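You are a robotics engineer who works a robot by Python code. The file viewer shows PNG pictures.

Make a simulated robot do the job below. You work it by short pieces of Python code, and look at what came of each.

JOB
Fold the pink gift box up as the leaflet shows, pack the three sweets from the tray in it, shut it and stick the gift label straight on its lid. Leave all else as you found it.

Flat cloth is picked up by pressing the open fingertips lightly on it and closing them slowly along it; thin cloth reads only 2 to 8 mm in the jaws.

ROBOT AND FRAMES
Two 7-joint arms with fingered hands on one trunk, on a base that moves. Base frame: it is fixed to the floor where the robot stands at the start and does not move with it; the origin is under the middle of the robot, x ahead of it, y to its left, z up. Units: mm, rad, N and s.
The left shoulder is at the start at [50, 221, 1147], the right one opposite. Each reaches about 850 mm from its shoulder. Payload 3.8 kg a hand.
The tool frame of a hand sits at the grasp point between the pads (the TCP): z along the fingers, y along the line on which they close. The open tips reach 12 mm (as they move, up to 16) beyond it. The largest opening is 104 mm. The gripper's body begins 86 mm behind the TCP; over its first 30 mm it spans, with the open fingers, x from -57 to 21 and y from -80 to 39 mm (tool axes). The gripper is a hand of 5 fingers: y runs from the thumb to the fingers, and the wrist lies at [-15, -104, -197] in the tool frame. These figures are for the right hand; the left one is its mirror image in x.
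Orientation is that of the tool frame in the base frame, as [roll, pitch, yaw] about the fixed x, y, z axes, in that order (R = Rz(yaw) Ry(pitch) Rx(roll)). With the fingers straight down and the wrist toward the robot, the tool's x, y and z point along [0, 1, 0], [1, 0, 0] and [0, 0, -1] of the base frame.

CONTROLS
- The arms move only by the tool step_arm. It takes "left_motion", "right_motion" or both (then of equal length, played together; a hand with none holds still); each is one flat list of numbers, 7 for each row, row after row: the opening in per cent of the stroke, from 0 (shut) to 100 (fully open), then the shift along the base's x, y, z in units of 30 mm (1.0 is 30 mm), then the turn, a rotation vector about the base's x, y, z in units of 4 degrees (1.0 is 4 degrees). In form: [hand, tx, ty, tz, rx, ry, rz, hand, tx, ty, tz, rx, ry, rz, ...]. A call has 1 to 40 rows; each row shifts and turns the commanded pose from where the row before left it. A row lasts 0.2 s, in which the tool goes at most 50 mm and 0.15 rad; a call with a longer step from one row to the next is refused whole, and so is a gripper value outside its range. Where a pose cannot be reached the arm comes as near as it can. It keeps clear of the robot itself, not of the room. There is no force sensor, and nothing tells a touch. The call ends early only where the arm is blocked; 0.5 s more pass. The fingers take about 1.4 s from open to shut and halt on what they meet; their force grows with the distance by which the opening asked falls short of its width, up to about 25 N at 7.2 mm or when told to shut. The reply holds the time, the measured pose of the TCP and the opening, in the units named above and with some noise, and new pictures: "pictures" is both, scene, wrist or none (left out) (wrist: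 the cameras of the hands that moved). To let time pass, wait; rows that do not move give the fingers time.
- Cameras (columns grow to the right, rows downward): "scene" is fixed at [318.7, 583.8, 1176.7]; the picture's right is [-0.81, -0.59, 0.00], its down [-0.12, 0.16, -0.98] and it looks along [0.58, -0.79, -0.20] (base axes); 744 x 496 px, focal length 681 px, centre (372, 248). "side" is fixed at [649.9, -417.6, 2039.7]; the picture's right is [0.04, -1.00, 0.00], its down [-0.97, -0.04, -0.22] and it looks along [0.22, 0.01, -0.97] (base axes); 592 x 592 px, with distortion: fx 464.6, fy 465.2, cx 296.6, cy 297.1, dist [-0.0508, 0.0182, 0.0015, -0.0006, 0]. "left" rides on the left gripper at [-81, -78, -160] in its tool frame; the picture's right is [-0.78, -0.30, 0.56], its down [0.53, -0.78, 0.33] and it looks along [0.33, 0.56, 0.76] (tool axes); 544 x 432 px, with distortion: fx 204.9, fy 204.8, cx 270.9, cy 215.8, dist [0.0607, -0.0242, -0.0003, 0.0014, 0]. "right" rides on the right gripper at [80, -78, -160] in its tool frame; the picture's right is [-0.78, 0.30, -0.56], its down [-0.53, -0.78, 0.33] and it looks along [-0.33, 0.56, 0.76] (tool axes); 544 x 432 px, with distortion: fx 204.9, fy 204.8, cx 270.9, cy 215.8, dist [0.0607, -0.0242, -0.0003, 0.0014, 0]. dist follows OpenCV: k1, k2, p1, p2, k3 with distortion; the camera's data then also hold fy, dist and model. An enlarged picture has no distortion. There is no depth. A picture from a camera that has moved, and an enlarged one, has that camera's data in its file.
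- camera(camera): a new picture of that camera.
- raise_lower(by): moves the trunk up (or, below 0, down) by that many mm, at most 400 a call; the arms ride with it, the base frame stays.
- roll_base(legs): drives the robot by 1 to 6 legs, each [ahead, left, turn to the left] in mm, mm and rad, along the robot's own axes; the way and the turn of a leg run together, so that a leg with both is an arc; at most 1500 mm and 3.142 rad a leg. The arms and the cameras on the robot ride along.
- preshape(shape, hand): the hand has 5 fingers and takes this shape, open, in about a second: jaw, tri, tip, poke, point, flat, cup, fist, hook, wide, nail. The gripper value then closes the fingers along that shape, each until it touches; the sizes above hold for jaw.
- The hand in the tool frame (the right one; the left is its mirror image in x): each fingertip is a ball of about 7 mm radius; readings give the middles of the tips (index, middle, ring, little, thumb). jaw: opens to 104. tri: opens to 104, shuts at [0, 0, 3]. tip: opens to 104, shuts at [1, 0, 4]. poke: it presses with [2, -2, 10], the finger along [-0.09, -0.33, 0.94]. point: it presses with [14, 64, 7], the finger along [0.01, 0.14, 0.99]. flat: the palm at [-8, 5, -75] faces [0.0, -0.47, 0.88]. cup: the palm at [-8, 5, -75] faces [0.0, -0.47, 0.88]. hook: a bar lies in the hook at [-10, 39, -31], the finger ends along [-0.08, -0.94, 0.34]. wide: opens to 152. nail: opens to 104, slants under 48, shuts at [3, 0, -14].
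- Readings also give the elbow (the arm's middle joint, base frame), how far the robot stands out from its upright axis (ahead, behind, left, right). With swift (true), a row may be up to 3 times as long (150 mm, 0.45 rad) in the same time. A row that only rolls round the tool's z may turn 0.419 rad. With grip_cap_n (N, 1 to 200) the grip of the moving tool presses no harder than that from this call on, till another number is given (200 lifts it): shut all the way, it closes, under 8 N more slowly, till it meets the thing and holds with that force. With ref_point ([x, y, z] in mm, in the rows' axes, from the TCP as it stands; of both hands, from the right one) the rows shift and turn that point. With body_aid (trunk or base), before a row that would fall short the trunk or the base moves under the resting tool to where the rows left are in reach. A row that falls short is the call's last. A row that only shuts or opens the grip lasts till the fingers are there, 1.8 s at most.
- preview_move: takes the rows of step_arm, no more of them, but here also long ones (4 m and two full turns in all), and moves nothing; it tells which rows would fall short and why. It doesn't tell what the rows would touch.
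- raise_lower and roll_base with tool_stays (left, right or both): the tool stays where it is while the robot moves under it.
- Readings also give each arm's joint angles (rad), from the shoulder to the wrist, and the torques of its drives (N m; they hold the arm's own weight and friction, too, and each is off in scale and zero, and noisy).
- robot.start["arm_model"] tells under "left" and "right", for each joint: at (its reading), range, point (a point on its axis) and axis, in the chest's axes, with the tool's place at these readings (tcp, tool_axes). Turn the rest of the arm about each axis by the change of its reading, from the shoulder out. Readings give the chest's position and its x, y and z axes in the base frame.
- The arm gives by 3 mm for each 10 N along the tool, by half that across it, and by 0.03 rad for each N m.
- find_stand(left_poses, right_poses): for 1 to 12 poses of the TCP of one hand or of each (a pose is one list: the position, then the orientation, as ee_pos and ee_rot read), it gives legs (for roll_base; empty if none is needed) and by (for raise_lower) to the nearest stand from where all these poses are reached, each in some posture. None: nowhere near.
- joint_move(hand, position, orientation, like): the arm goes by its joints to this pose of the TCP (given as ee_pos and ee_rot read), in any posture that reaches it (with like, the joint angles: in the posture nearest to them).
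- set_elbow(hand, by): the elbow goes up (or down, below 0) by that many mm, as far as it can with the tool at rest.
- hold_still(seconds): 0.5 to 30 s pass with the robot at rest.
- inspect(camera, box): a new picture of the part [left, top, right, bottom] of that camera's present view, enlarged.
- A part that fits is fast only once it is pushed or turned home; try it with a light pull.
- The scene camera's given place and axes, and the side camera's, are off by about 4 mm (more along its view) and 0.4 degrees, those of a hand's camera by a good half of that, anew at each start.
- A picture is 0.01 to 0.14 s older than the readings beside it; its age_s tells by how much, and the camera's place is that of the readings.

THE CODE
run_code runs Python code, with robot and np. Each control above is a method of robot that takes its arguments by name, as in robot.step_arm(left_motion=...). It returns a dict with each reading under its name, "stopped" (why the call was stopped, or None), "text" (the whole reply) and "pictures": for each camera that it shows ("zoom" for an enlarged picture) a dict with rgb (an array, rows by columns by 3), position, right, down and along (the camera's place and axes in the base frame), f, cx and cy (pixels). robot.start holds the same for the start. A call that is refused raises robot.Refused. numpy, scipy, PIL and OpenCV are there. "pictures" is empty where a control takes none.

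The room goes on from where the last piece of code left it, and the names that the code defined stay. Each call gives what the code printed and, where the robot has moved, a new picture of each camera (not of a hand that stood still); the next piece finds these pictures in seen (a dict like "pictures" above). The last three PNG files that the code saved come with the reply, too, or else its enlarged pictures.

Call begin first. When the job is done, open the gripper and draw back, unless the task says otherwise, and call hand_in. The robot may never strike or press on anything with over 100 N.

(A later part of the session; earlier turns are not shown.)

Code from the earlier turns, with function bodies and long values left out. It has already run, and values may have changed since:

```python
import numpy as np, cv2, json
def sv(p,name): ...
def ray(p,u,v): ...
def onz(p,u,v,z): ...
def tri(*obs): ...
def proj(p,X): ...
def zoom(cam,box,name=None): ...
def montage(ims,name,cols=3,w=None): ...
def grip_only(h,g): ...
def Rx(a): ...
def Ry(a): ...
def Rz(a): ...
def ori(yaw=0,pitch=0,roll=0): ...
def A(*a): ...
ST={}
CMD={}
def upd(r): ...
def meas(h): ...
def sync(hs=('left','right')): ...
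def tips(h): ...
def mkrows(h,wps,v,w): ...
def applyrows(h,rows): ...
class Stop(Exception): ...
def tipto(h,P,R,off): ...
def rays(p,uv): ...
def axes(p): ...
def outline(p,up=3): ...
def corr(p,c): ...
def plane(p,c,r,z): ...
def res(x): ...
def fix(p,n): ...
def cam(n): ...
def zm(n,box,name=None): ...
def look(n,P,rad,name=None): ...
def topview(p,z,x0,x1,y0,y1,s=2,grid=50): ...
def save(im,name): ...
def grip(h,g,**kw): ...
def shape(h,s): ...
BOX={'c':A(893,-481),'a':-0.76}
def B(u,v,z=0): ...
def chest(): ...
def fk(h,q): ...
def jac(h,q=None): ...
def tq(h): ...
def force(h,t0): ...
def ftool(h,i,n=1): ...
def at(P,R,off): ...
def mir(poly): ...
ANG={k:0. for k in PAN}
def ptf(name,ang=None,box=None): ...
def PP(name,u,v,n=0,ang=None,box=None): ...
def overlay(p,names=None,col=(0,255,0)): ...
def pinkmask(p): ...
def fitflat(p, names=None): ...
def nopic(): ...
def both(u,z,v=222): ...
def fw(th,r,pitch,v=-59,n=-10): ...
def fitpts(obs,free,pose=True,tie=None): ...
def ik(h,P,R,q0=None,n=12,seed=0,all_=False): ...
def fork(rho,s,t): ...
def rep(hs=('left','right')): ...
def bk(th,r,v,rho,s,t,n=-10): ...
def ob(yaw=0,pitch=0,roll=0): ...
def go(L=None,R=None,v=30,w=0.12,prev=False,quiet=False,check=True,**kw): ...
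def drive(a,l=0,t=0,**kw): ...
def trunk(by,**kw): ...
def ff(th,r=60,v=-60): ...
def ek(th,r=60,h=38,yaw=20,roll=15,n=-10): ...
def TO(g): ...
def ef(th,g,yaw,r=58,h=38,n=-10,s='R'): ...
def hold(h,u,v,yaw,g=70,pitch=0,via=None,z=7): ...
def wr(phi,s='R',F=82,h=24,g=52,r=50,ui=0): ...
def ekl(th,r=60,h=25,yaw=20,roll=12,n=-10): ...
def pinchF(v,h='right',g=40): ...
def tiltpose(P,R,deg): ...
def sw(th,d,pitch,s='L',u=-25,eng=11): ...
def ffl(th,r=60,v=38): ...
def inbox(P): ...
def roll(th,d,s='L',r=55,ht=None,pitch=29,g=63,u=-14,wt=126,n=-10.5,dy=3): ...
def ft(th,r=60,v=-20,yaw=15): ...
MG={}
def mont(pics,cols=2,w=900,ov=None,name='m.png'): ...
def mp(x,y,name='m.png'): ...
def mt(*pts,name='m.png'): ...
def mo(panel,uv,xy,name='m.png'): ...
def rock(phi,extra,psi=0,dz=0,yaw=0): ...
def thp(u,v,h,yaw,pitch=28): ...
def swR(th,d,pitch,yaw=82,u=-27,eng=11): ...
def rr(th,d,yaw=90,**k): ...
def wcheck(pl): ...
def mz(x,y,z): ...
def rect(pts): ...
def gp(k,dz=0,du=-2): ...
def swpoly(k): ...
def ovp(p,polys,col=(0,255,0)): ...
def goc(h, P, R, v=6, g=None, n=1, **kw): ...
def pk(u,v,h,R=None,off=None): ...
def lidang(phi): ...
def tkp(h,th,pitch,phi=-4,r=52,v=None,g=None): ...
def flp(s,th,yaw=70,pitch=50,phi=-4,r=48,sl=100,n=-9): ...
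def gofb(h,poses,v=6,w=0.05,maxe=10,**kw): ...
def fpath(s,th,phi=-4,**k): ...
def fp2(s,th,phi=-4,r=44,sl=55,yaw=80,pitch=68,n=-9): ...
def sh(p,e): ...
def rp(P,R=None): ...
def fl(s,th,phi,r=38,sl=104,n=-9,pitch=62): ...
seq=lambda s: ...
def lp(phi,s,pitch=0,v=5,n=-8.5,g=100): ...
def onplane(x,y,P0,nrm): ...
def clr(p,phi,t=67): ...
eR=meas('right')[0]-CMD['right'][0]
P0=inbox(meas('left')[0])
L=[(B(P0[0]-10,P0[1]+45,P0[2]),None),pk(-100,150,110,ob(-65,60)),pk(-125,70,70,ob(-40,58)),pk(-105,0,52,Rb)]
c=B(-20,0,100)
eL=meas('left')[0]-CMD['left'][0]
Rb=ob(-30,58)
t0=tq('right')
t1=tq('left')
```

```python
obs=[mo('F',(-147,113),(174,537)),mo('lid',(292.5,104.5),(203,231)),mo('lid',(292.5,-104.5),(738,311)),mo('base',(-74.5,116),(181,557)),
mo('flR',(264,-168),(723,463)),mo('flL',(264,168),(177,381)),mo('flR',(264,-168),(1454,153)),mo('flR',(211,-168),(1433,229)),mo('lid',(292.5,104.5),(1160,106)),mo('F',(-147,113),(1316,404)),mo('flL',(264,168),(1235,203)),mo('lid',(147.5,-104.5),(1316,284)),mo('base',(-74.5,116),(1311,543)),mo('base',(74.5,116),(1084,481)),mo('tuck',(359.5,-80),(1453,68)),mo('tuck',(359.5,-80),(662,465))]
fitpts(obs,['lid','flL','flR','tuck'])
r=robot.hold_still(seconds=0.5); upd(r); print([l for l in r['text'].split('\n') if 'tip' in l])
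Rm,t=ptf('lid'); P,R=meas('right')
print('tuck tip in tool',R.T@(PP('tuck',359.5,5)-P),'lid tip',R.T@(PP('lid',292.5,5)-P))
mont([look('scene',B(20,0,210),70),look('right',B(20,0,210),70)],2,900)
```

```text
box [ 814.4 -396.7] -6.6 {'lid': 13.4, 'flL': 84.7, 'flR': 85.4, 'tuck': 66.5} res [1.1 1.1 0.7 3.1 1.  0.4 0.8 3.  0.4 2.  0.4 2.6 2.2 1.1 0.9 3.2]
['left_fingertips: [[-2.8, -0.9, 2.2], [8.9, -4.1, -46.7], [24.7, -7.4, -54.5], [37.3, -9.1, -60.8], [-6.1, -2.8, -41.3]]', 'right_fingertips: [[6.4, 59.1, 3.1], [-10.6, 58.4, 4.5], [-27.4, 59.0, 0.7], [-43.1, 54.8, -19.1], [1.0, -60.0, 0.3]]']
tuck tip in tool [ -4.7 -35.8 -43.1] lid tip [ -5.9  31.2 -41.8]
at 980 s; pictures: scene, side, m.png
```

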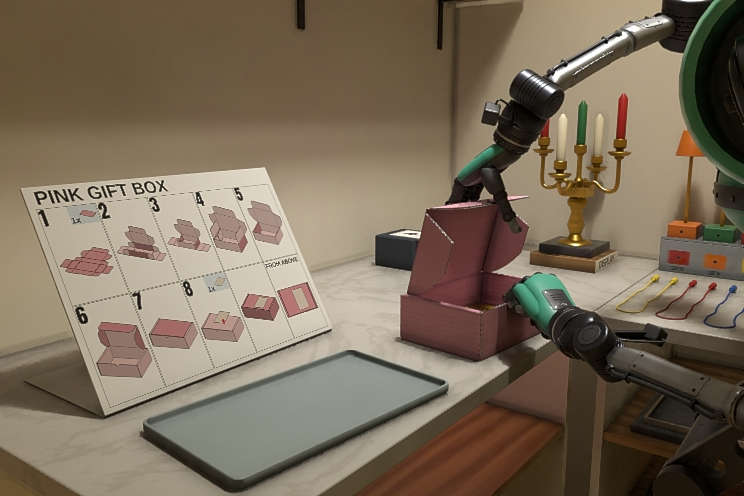

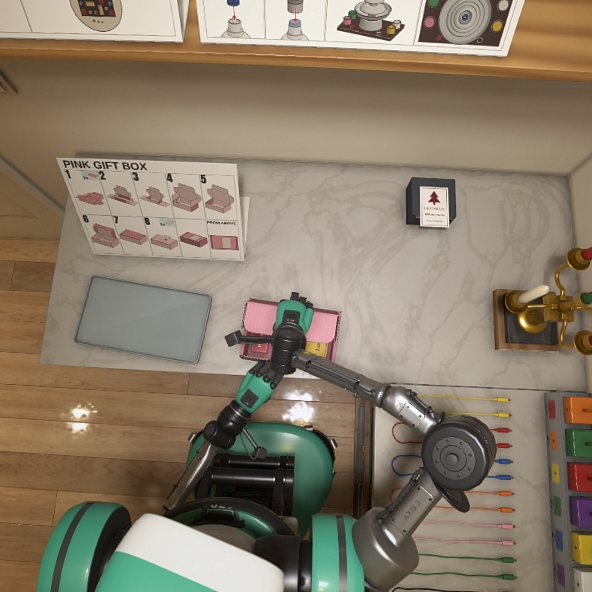

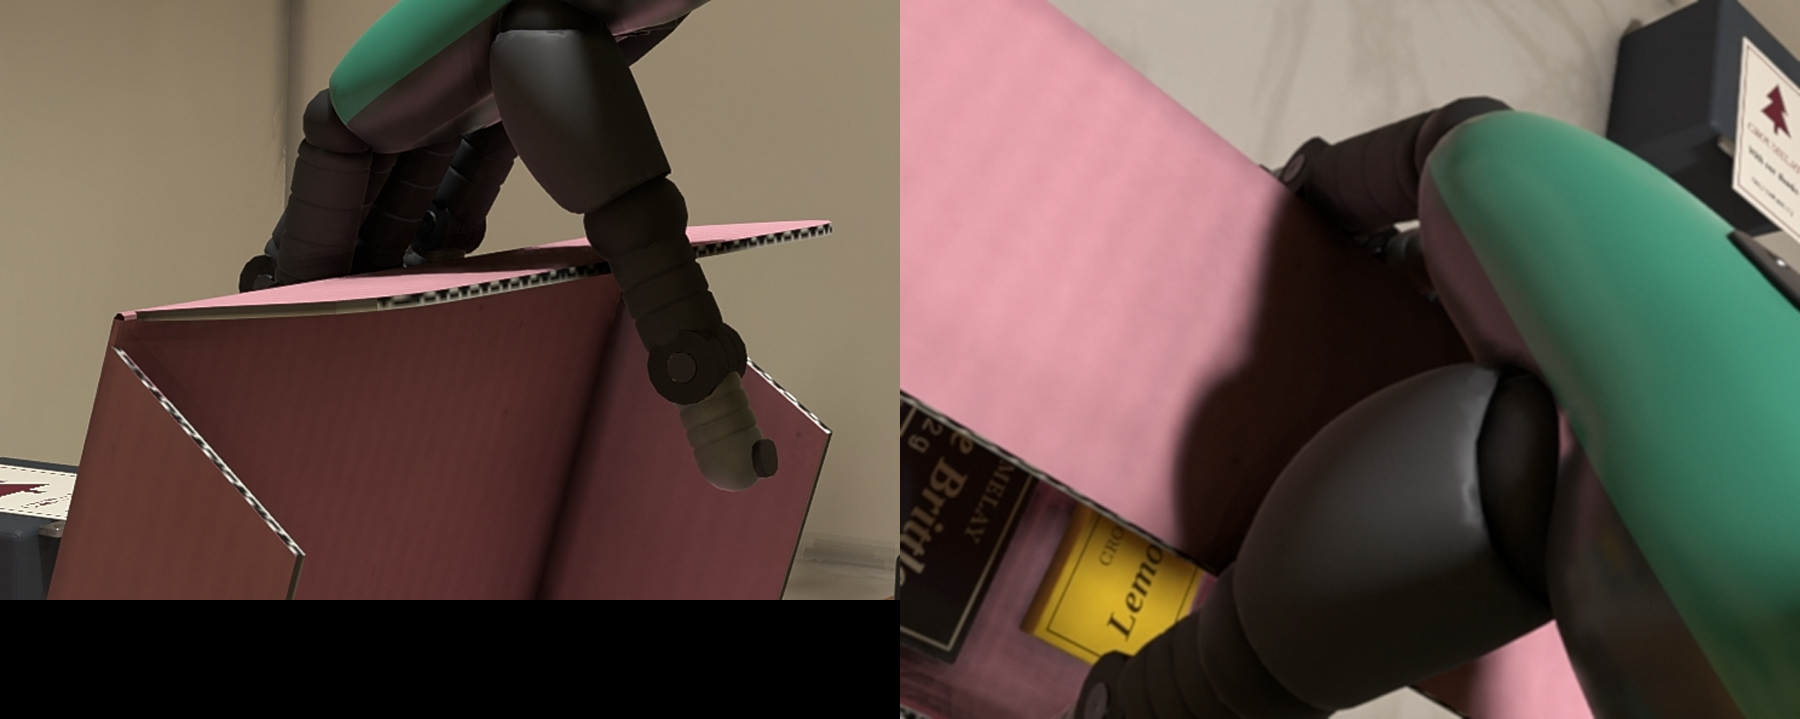

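```python
for a in [(15,130,-8),(19,128,-8),(24,125,-8),(32,120,-8)]: print(a,clr(lp(*a),a[0]))
go(R=[sh(lp(14,132,-8),eR),1],v=6,quiet=True)
eR=meas('right')[0]-CMD['right'][0]; print(eR)
t0=tq('right'); t1=tq('left')
go(R=[sh(lp(*a),eR)+(2,) for a in [(17,130,-8),(20,127,-8),(24,123,-8)]]+[1],v=5); print(force('right',t0),force('left',t1),inbox(meas('left')[0]))
ANG['lid']=lidang(24)
mont([look('side',c,190),look('scene',c,170),look('scene',B(55,108,75),40),look('scene',B(55,-108,75),40)],2,900,ov=['F','lid','tuck'])
```

```text
(15, 130, -8) (array([-22.,  -7.]), 27, array([45., -7.]))
(19, 128, -8) (array([-23.,  -3.]), 28, array([44., -8.]))
(24, 125, -8) (array([-25.,   2.]), 29, array([41., -9.]))
(32, 120, -8) (array([-28.,   9.]), 31, array([ 36., -10.]))
[-2.1 -0.5  1. ]
R [ 788.7 -389.4 1020.4] err [-1.2 -1.3  0.9] [-0.  -0.3  0.3] w 101.0 q [-0.84, 2.46, 0.95, 2.12, 1.37, -1.12, 1.55] el [ 574. -674. 1345.]
[ 0.7 -1.2  2. ] [-1.4  1.5  0.1] [-79.6   3.6  53.1]
at 985 s; pictures: scene, right, side, m.png
```

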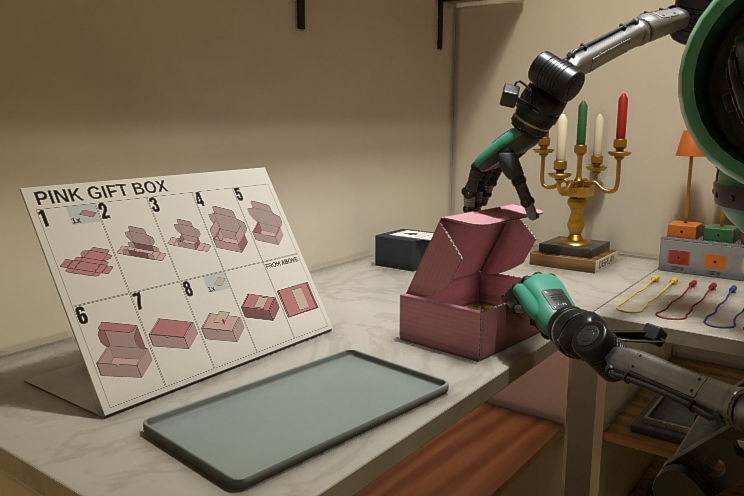

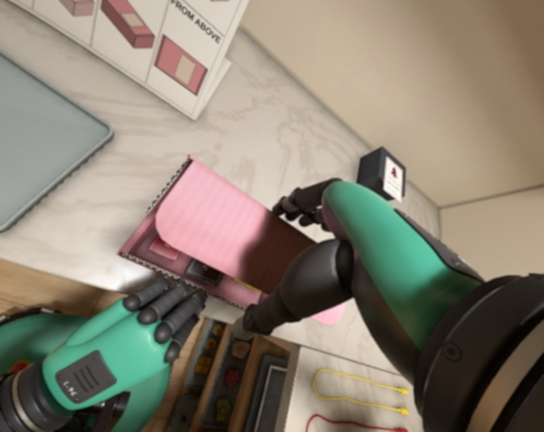

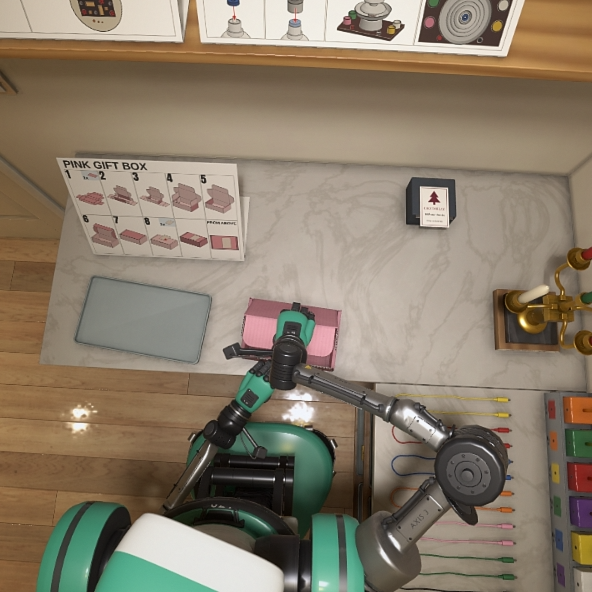

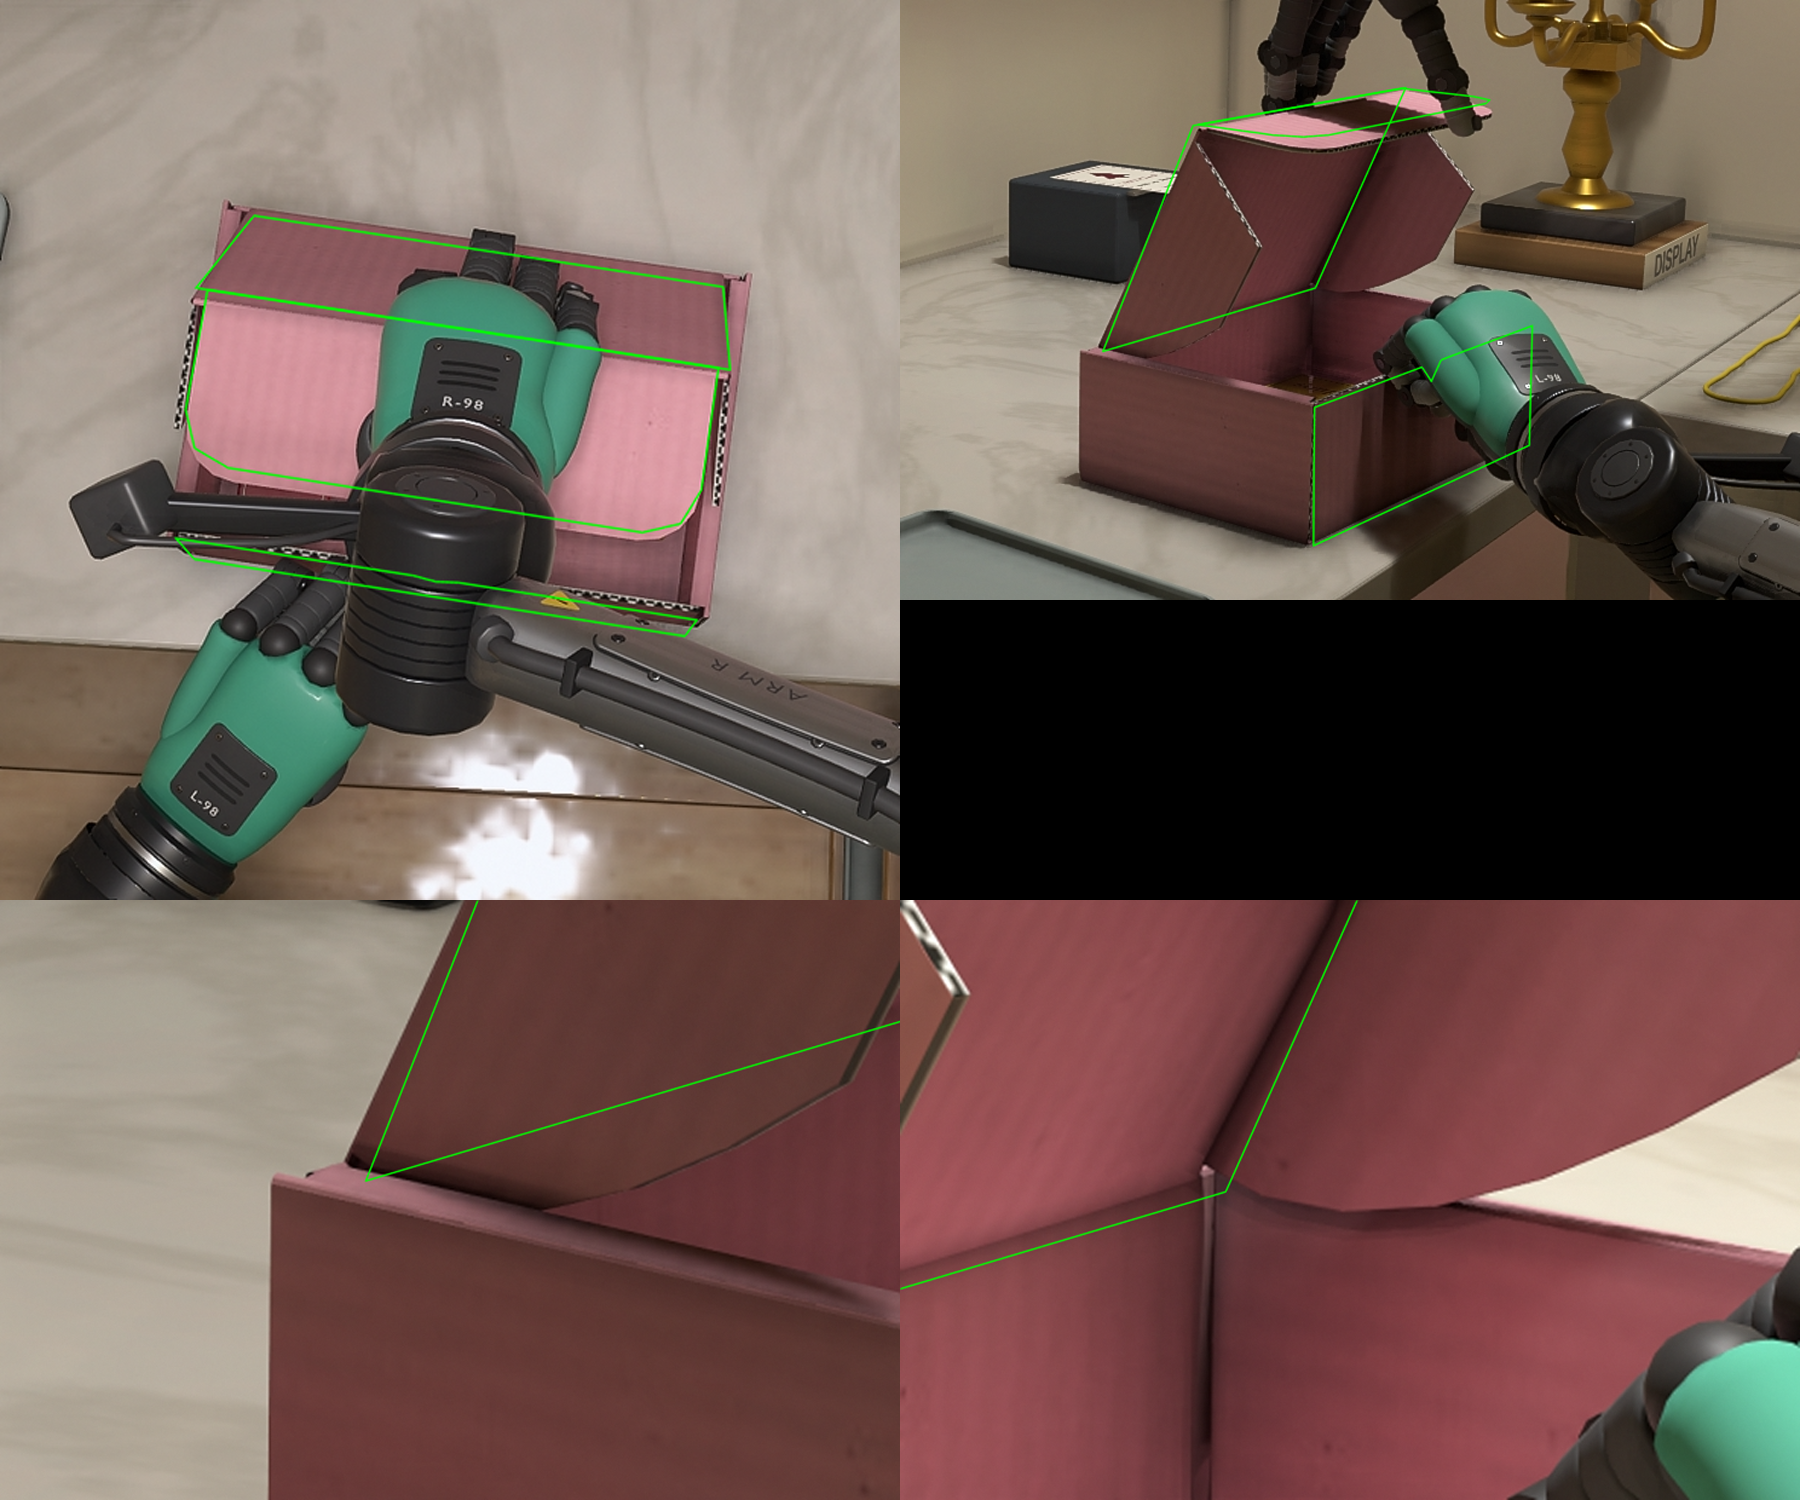

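```python
BOX['c']=BOX['c']+(Rz(BOX['a'])@A(3,0,0))[:2]
c0=BOX['c'].copy(); du=(Rz(BOX['a'])@A(1,0,0)); L0=CMD['left'][0].copy(); Ls=[];Rs=[]
for k in range(1,8):
    f=k/7; BOX['c']=c0+28*f*du[:2]
    Ls.append((L0+28*f*du,None,None,2)); Rs.append(sh(lp(26+19*f,123-12*f,-8),eR)+(2,))
go(L=Ls+[1],R=Rs+[1],v=6); print(force('right',t0),force('left',t1))
ANG['lid']=lidang(45)
c=B(-20,0,90)
mont([look('side',c,190),look('scene',c,170)],2,900,ov=['F','lid','tuck','flL','flR'])
```

```text
L [ 761.5 -386.2  873.3] err [-0.5 -2.2  2.3] [ 0.  -0.2 -0.2] w 0.0 q [-0.2, 0.06, -0.56, 1.83, 2.25, -0.14, -2.34] el [318. -63. 921.]
R [ 788.4 -388.7  989.2] err [-2.3 -0.5  1. ] [-0.2 -0.3  0.3] w 102.7 q [-0.89, 2.48, 0.91, 2.12, 1.29, -1.08, 1.61] el [ 586. -664. 1334.]
[ 3.6  1.2 -0.8] [-9.1  4.3  1.2]
at 988 s; pictures: scene, right, left, side, m.png
```

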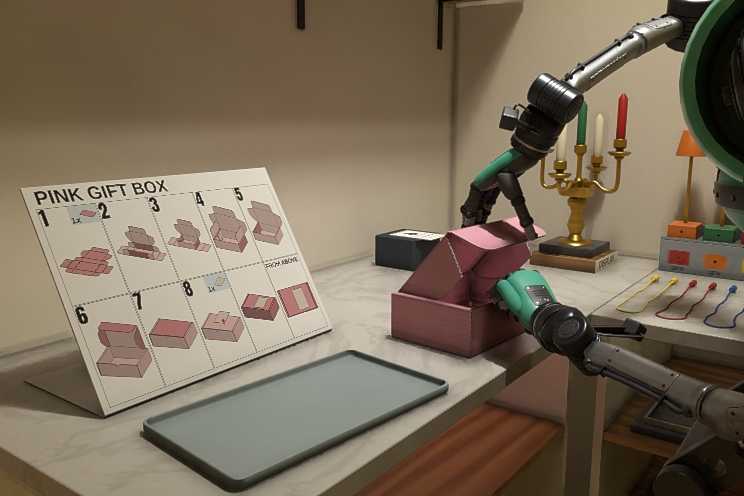

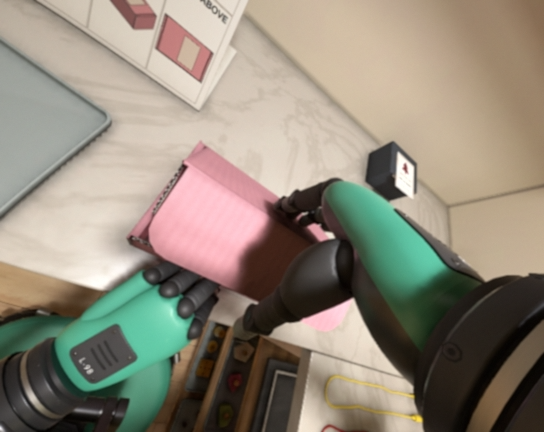

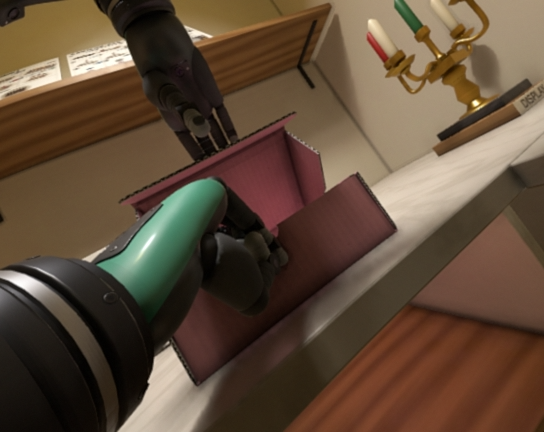

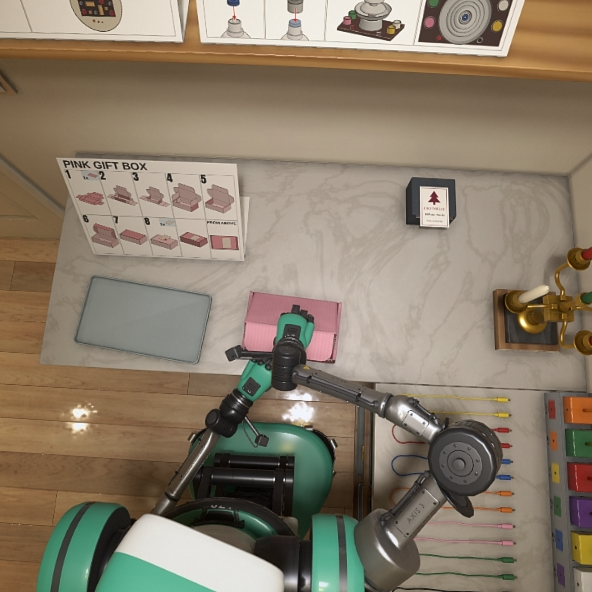

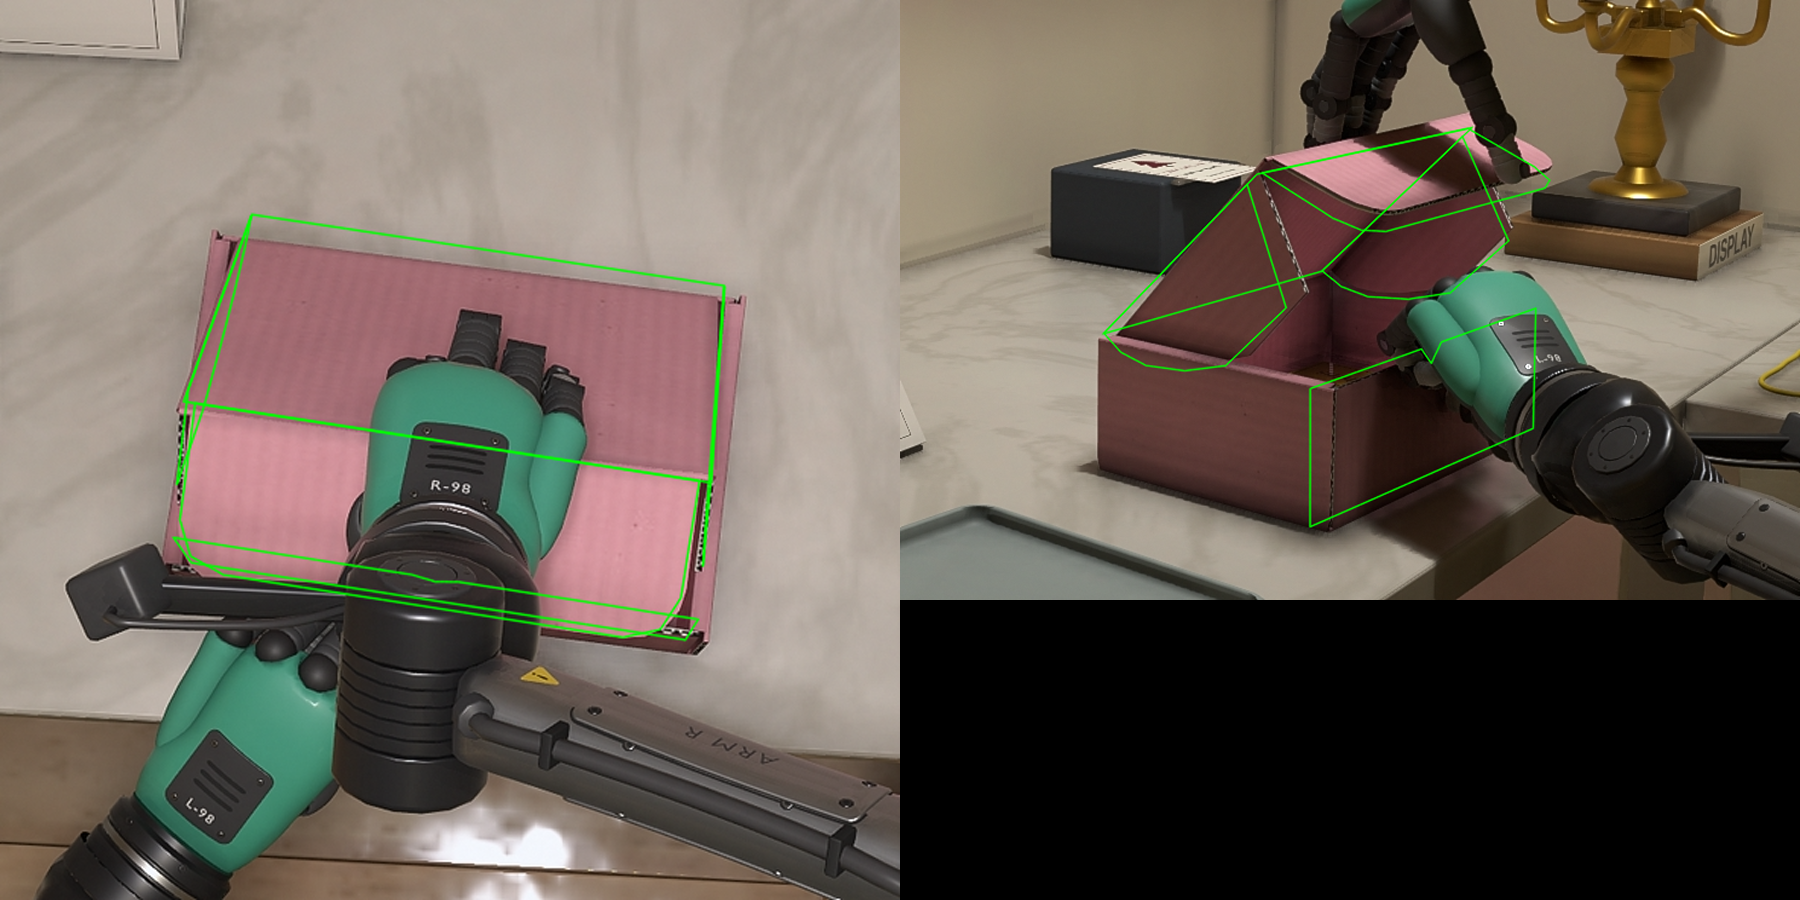

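```python
print(ST['left_fingertips'],ST['right_fingertips'])
L=[(CMD['left'][0]-22*du+A(0,3,0),None),pk(-130,70,65,ob(-40,58)),pk(-110,150,100,ob(-65,58)),pk(-50,185,130,ob(-85,50))]
go(L=L[:1],v=8,quiet=True); go(L=L[1:]+[1],v=22)
mont([look('side',c,190),look('scene',c,170),look('left',B(0,0,80),150),look('right',B(0,30,100),130)],2,900)
```

```text
[[-4.1, -8.0, -1.5], [8.9, -4.1, -46.7], [24.7, -7.4, -54.5], [37.3, -9.1, -60.8], [-6.1, -2.8, -41.3]] [[6.2, 57.7, 2.9], [-11.5, 59.4, 3.0], [-27.4, 59.0, 0.7], [-43.1, 54.8, -19.1], [-0.2, -59.4, 1.7]]
L [ 820.2 -206.6  950.1] err [ 1.3 -0.7  1.7] [ 0.1 -0.1 -0.2] w 0.0 q [0.67, 0.67, -0.66, 1.35, 2.37, -1.26, -1.58] el [ 527.  104. 1020.]
at 993 s; pictures: scene, left, side, m.png
```

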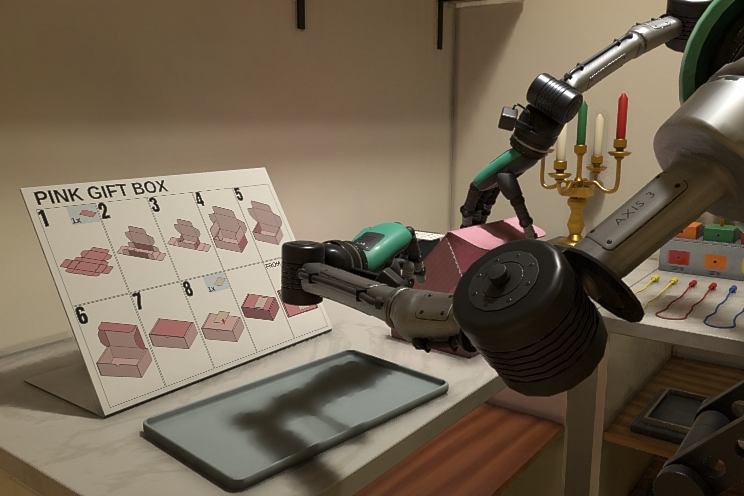

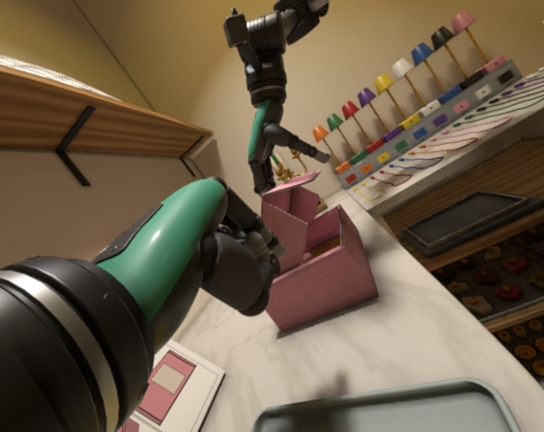

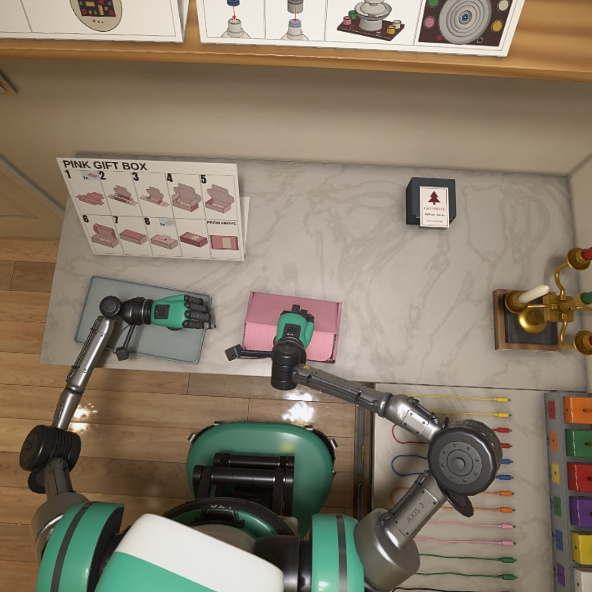

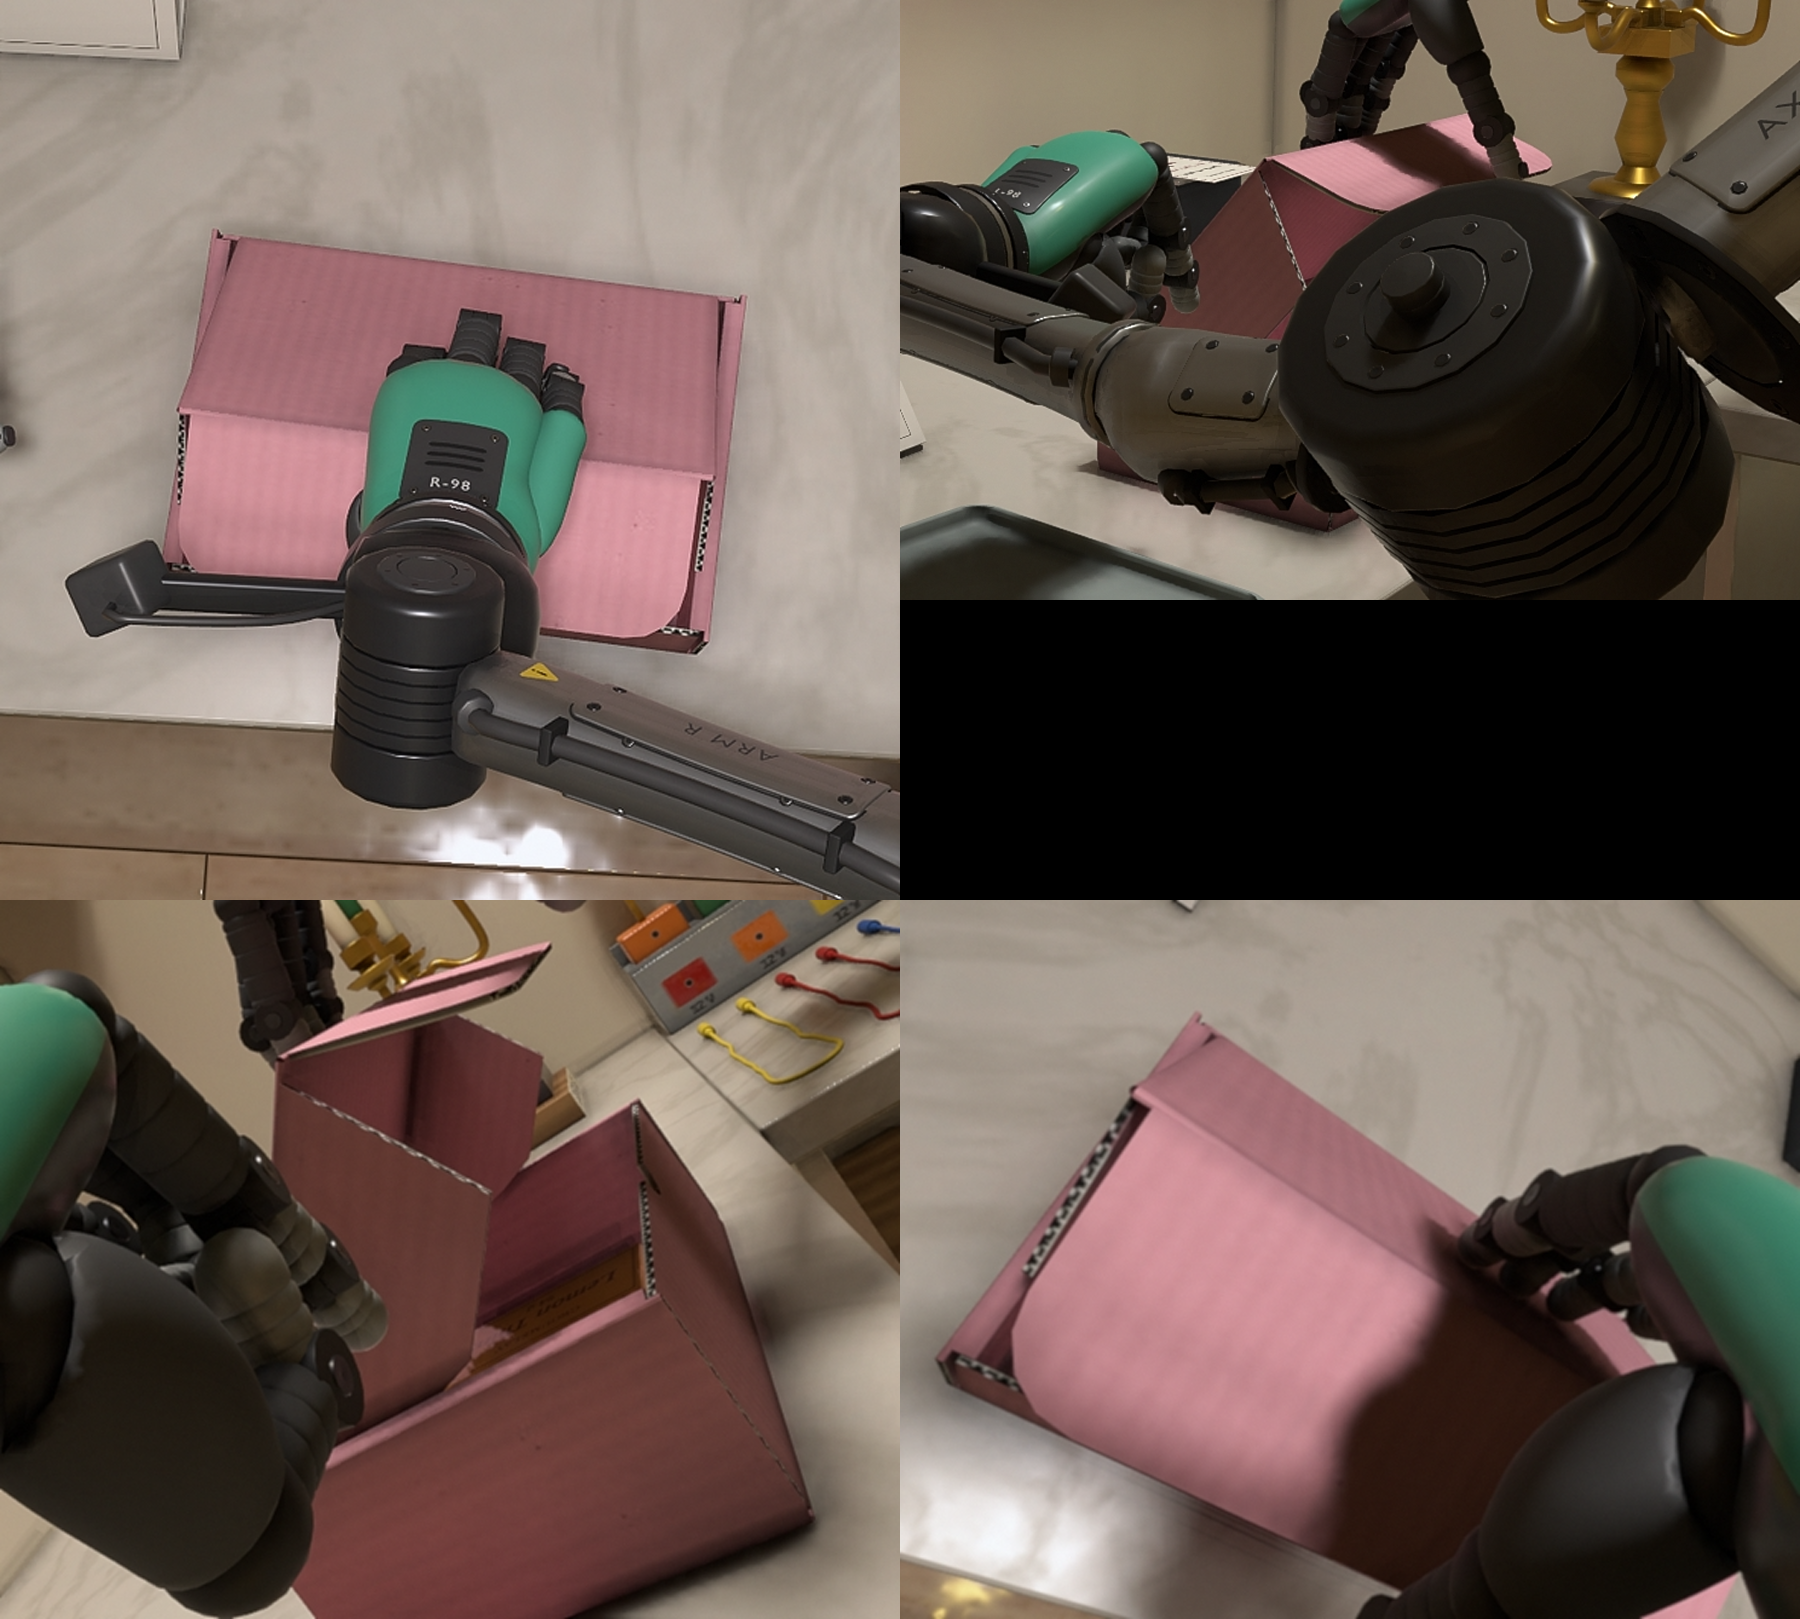

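```python
obs=[mo('lid',(292.5,104.5),(180,409)),mo('lid',(292.5,-104.5),(714,476)),mo('F',(-147,-113),(700,632)),mo('F',(-147,113),(171,567)),mo('base',(-74.5,-116),(697,652)),mo('oL',(75.5,188),(215,230)),mo('oR',(75.5,-188),(744,297)),
mo('F',(-147,113),(650,1296)),mo('F',(-147,-113),(637,1104)),mo('base',(-74.5,116),(810,1517)),mo('lid',(292.5,104.5),(279,1058)),mo('flL',(264,168),(490,1193)),mo('flR',(264,-168),(542,1055)),mo('tuck',(359.5,-80),(550,944)),mo('tuck',(359.5,80),(519,985)),
mo('lid',(292.5,104.5),(1134,1092)),mo('F',(-147,113),(953,1357))]
fitpts(obs,['lid','flL','flR','tuck','F','K'])
print([inbox(x) for x in tips('right')])
Rm,t_=ptf('lid'); print([(Rm.T@(x-t_)-A(147.5,0,0)).round(1) for x in tips('right')])
print(inbox(PP('lid',147.5,0)),inbox(PP('F',-147,50)))
mont([MG['m.png'][k][4] for k in (0,2)],2,900,ov=['F','lid','tuck','flL','flR','oL'])
```

```text
box [ 837.2 -398.6] -5.0 {'lid': 37.6, 'flL': 83.4, 'flR': 96.1, 'tuck': 69.1, 'F': 91.0, 'K': 92.9} res [0.4 0.5 0.8 0.2 1.5 0.5 1.3 2.6 1.3 2.6 0.5 0.3 0.1 0.8 0.3 2.  2.8]
[array([  8.5,  11.3, 161.1]), array([  9.3,  -6. , 160.1]), array([  9. , -22.5, 162.8]), array([  7.1, -38.1, 183.1]), array([-107.7,    7.6,  177.7])]
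[array([106.4,  11.3,  -8.9]), array([105.2,  -6. ,  -8.7]), array([107.4, -22.5, -10.3]), array([124. , -38.1, -22. ]), array([194.5,   7.6,  68.9])]
[70.9  0.  74.4] [-73.3  50.   74. ]
at 993 s; pictures: m.png
```

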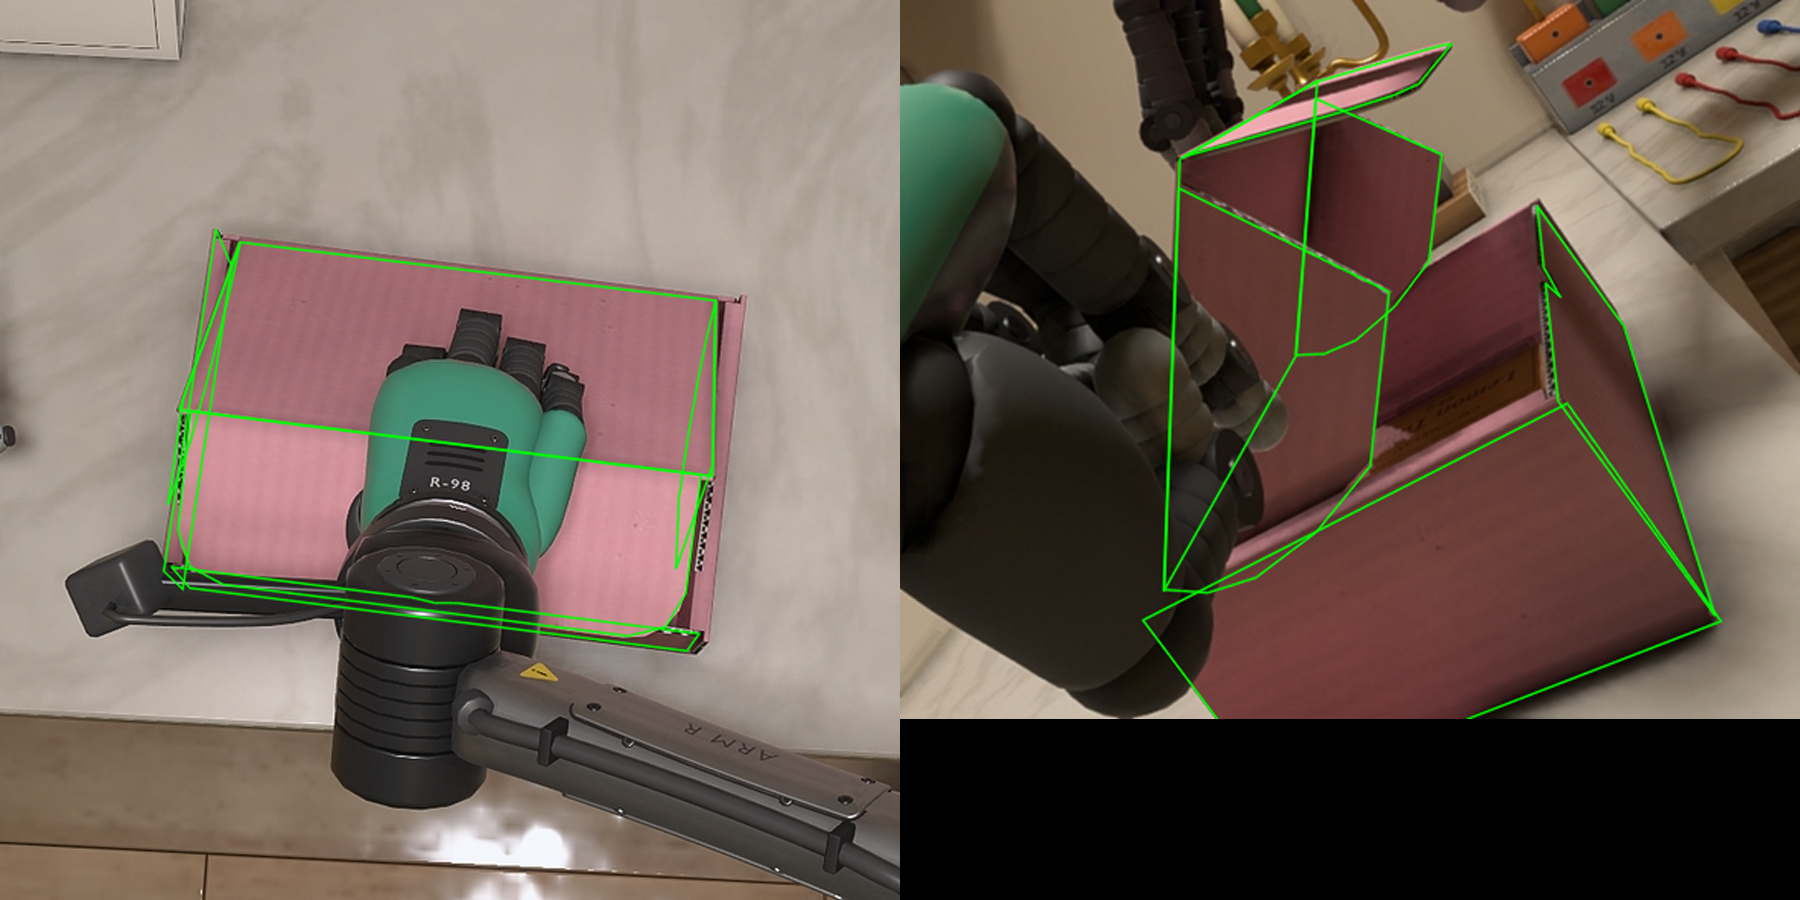

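```python
ANG.update(flL=88,flR=88,K=92.3); ANG['lid']=lidang(40.4)
def pin(phi,t,r=42,s=92,v=3,nt=-8.5,nf=-8.7):
    a={'lid':lidang(phi),'tuck':t}
    T=PP('tuck',292.5+r,v,nt,a); F=PP('lid',147.5+s,v,nf,a)
    d=Rz(-BOX['a'])@(F-T); pitch=np.degrees(np.arctan2(d[2],d[0])); g=(np.linalg.norm(d)-15)/104*100
    R=ob(0,pitch); return (at((T+F)/2,R,A(0,-0.5,3)),R,float(min(g,100)))
def show(p): 
    y=Rz(-BOX['a'])@p[1][:,1]; print(inbox(p[0]),round(np.degrees(np.arctan2(y[2],y[0])),1),round(p[2],1))
for a in [(59,62),(59,67),(59,80),(59,95),(59,111),(63,111),(67,108)]:
    show(pin(*a)); print('   tip',inbox(PP('tuck',359.5,0,-1.5,{'lid':lidang(a[0]),'tuck':a[1]})))
eR=meas('right')[0]-CMD['right'][0]; print(eR)
seq=[sh(lp(p,s,pt,v=3),eR)+(2,) for p,s,pt in [(43,104,-7),(47,101,-6),(51,98,-5),(55,95,-4),(59,92,-3)]]
go(R=seq+[sh(pin(59,62),eR)+(4,),2],L=[(CMD['left'][0]+Rz(BOX['a'])@A(28,-10,0),None)],v=6)
ANG['lid']=lidang(59); ANG['tuck']=67
print([inbox(x) for x in tips('right')])
mont([look('side',B(-20,0,90),190),look('left',B(-50,0,110),110)],2,900,ov=['F','lid','tuck'])
```

```text
[-47.3   3.  135. ] -3.5 72.6
   tip [-110.9    0.   115.9]
[-46.7   3.  133.3] -1.3 71.1
   tip [-107.8    0.   111. ]
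[-44.5   3.  129.2] 4.3 66.5
   tip [-97.8   0.   99.5]
[-40.8   3.  125.2] 10.6 59.9
   tip [-83.4   0.   89.6]
[-36.    3.  122.3] 17.0 51.5
   tip [-65.8   0.   83.4]
[-39.1   3.  114.7] 21.0 51.5
   tip [-66.1   0.   73.8]
[-42.6   3.  107.1] 23.8 53.2
   tip [-69.2   0.   64.5]
[-1.4  0.2  1.7]
L [ 847.9 -220.2  949. ] err [ 2.  -1.9  0.6] [ 0.1 -0.1 -0.1] w 0.0 q [0.75, 0.58, -0.68, 1.22, 2.33, -1.29, -1.58] el [ 549.   79. 1025.]
R [ 789.7 -391.7  951.9] err [-2.  -0.1  0.1] [-0.1 -0.  -0.1] w 36.0 q [-0.95, 2.5, 0.84, 2.16, 1.07, -1.04, 1.75] el [ 592. -664. 1320.]
[array([-31.4,   7.6, 129.4]), array([-19.9,  -8.8, 129.1]), array([-22.9, -24.8, 131.6]), array([-20.5, -39.4, 143.7]), array([-65.5,   3.5, 133.7])]
at 996 s; pictures: scene, right, left, side, m.png
```

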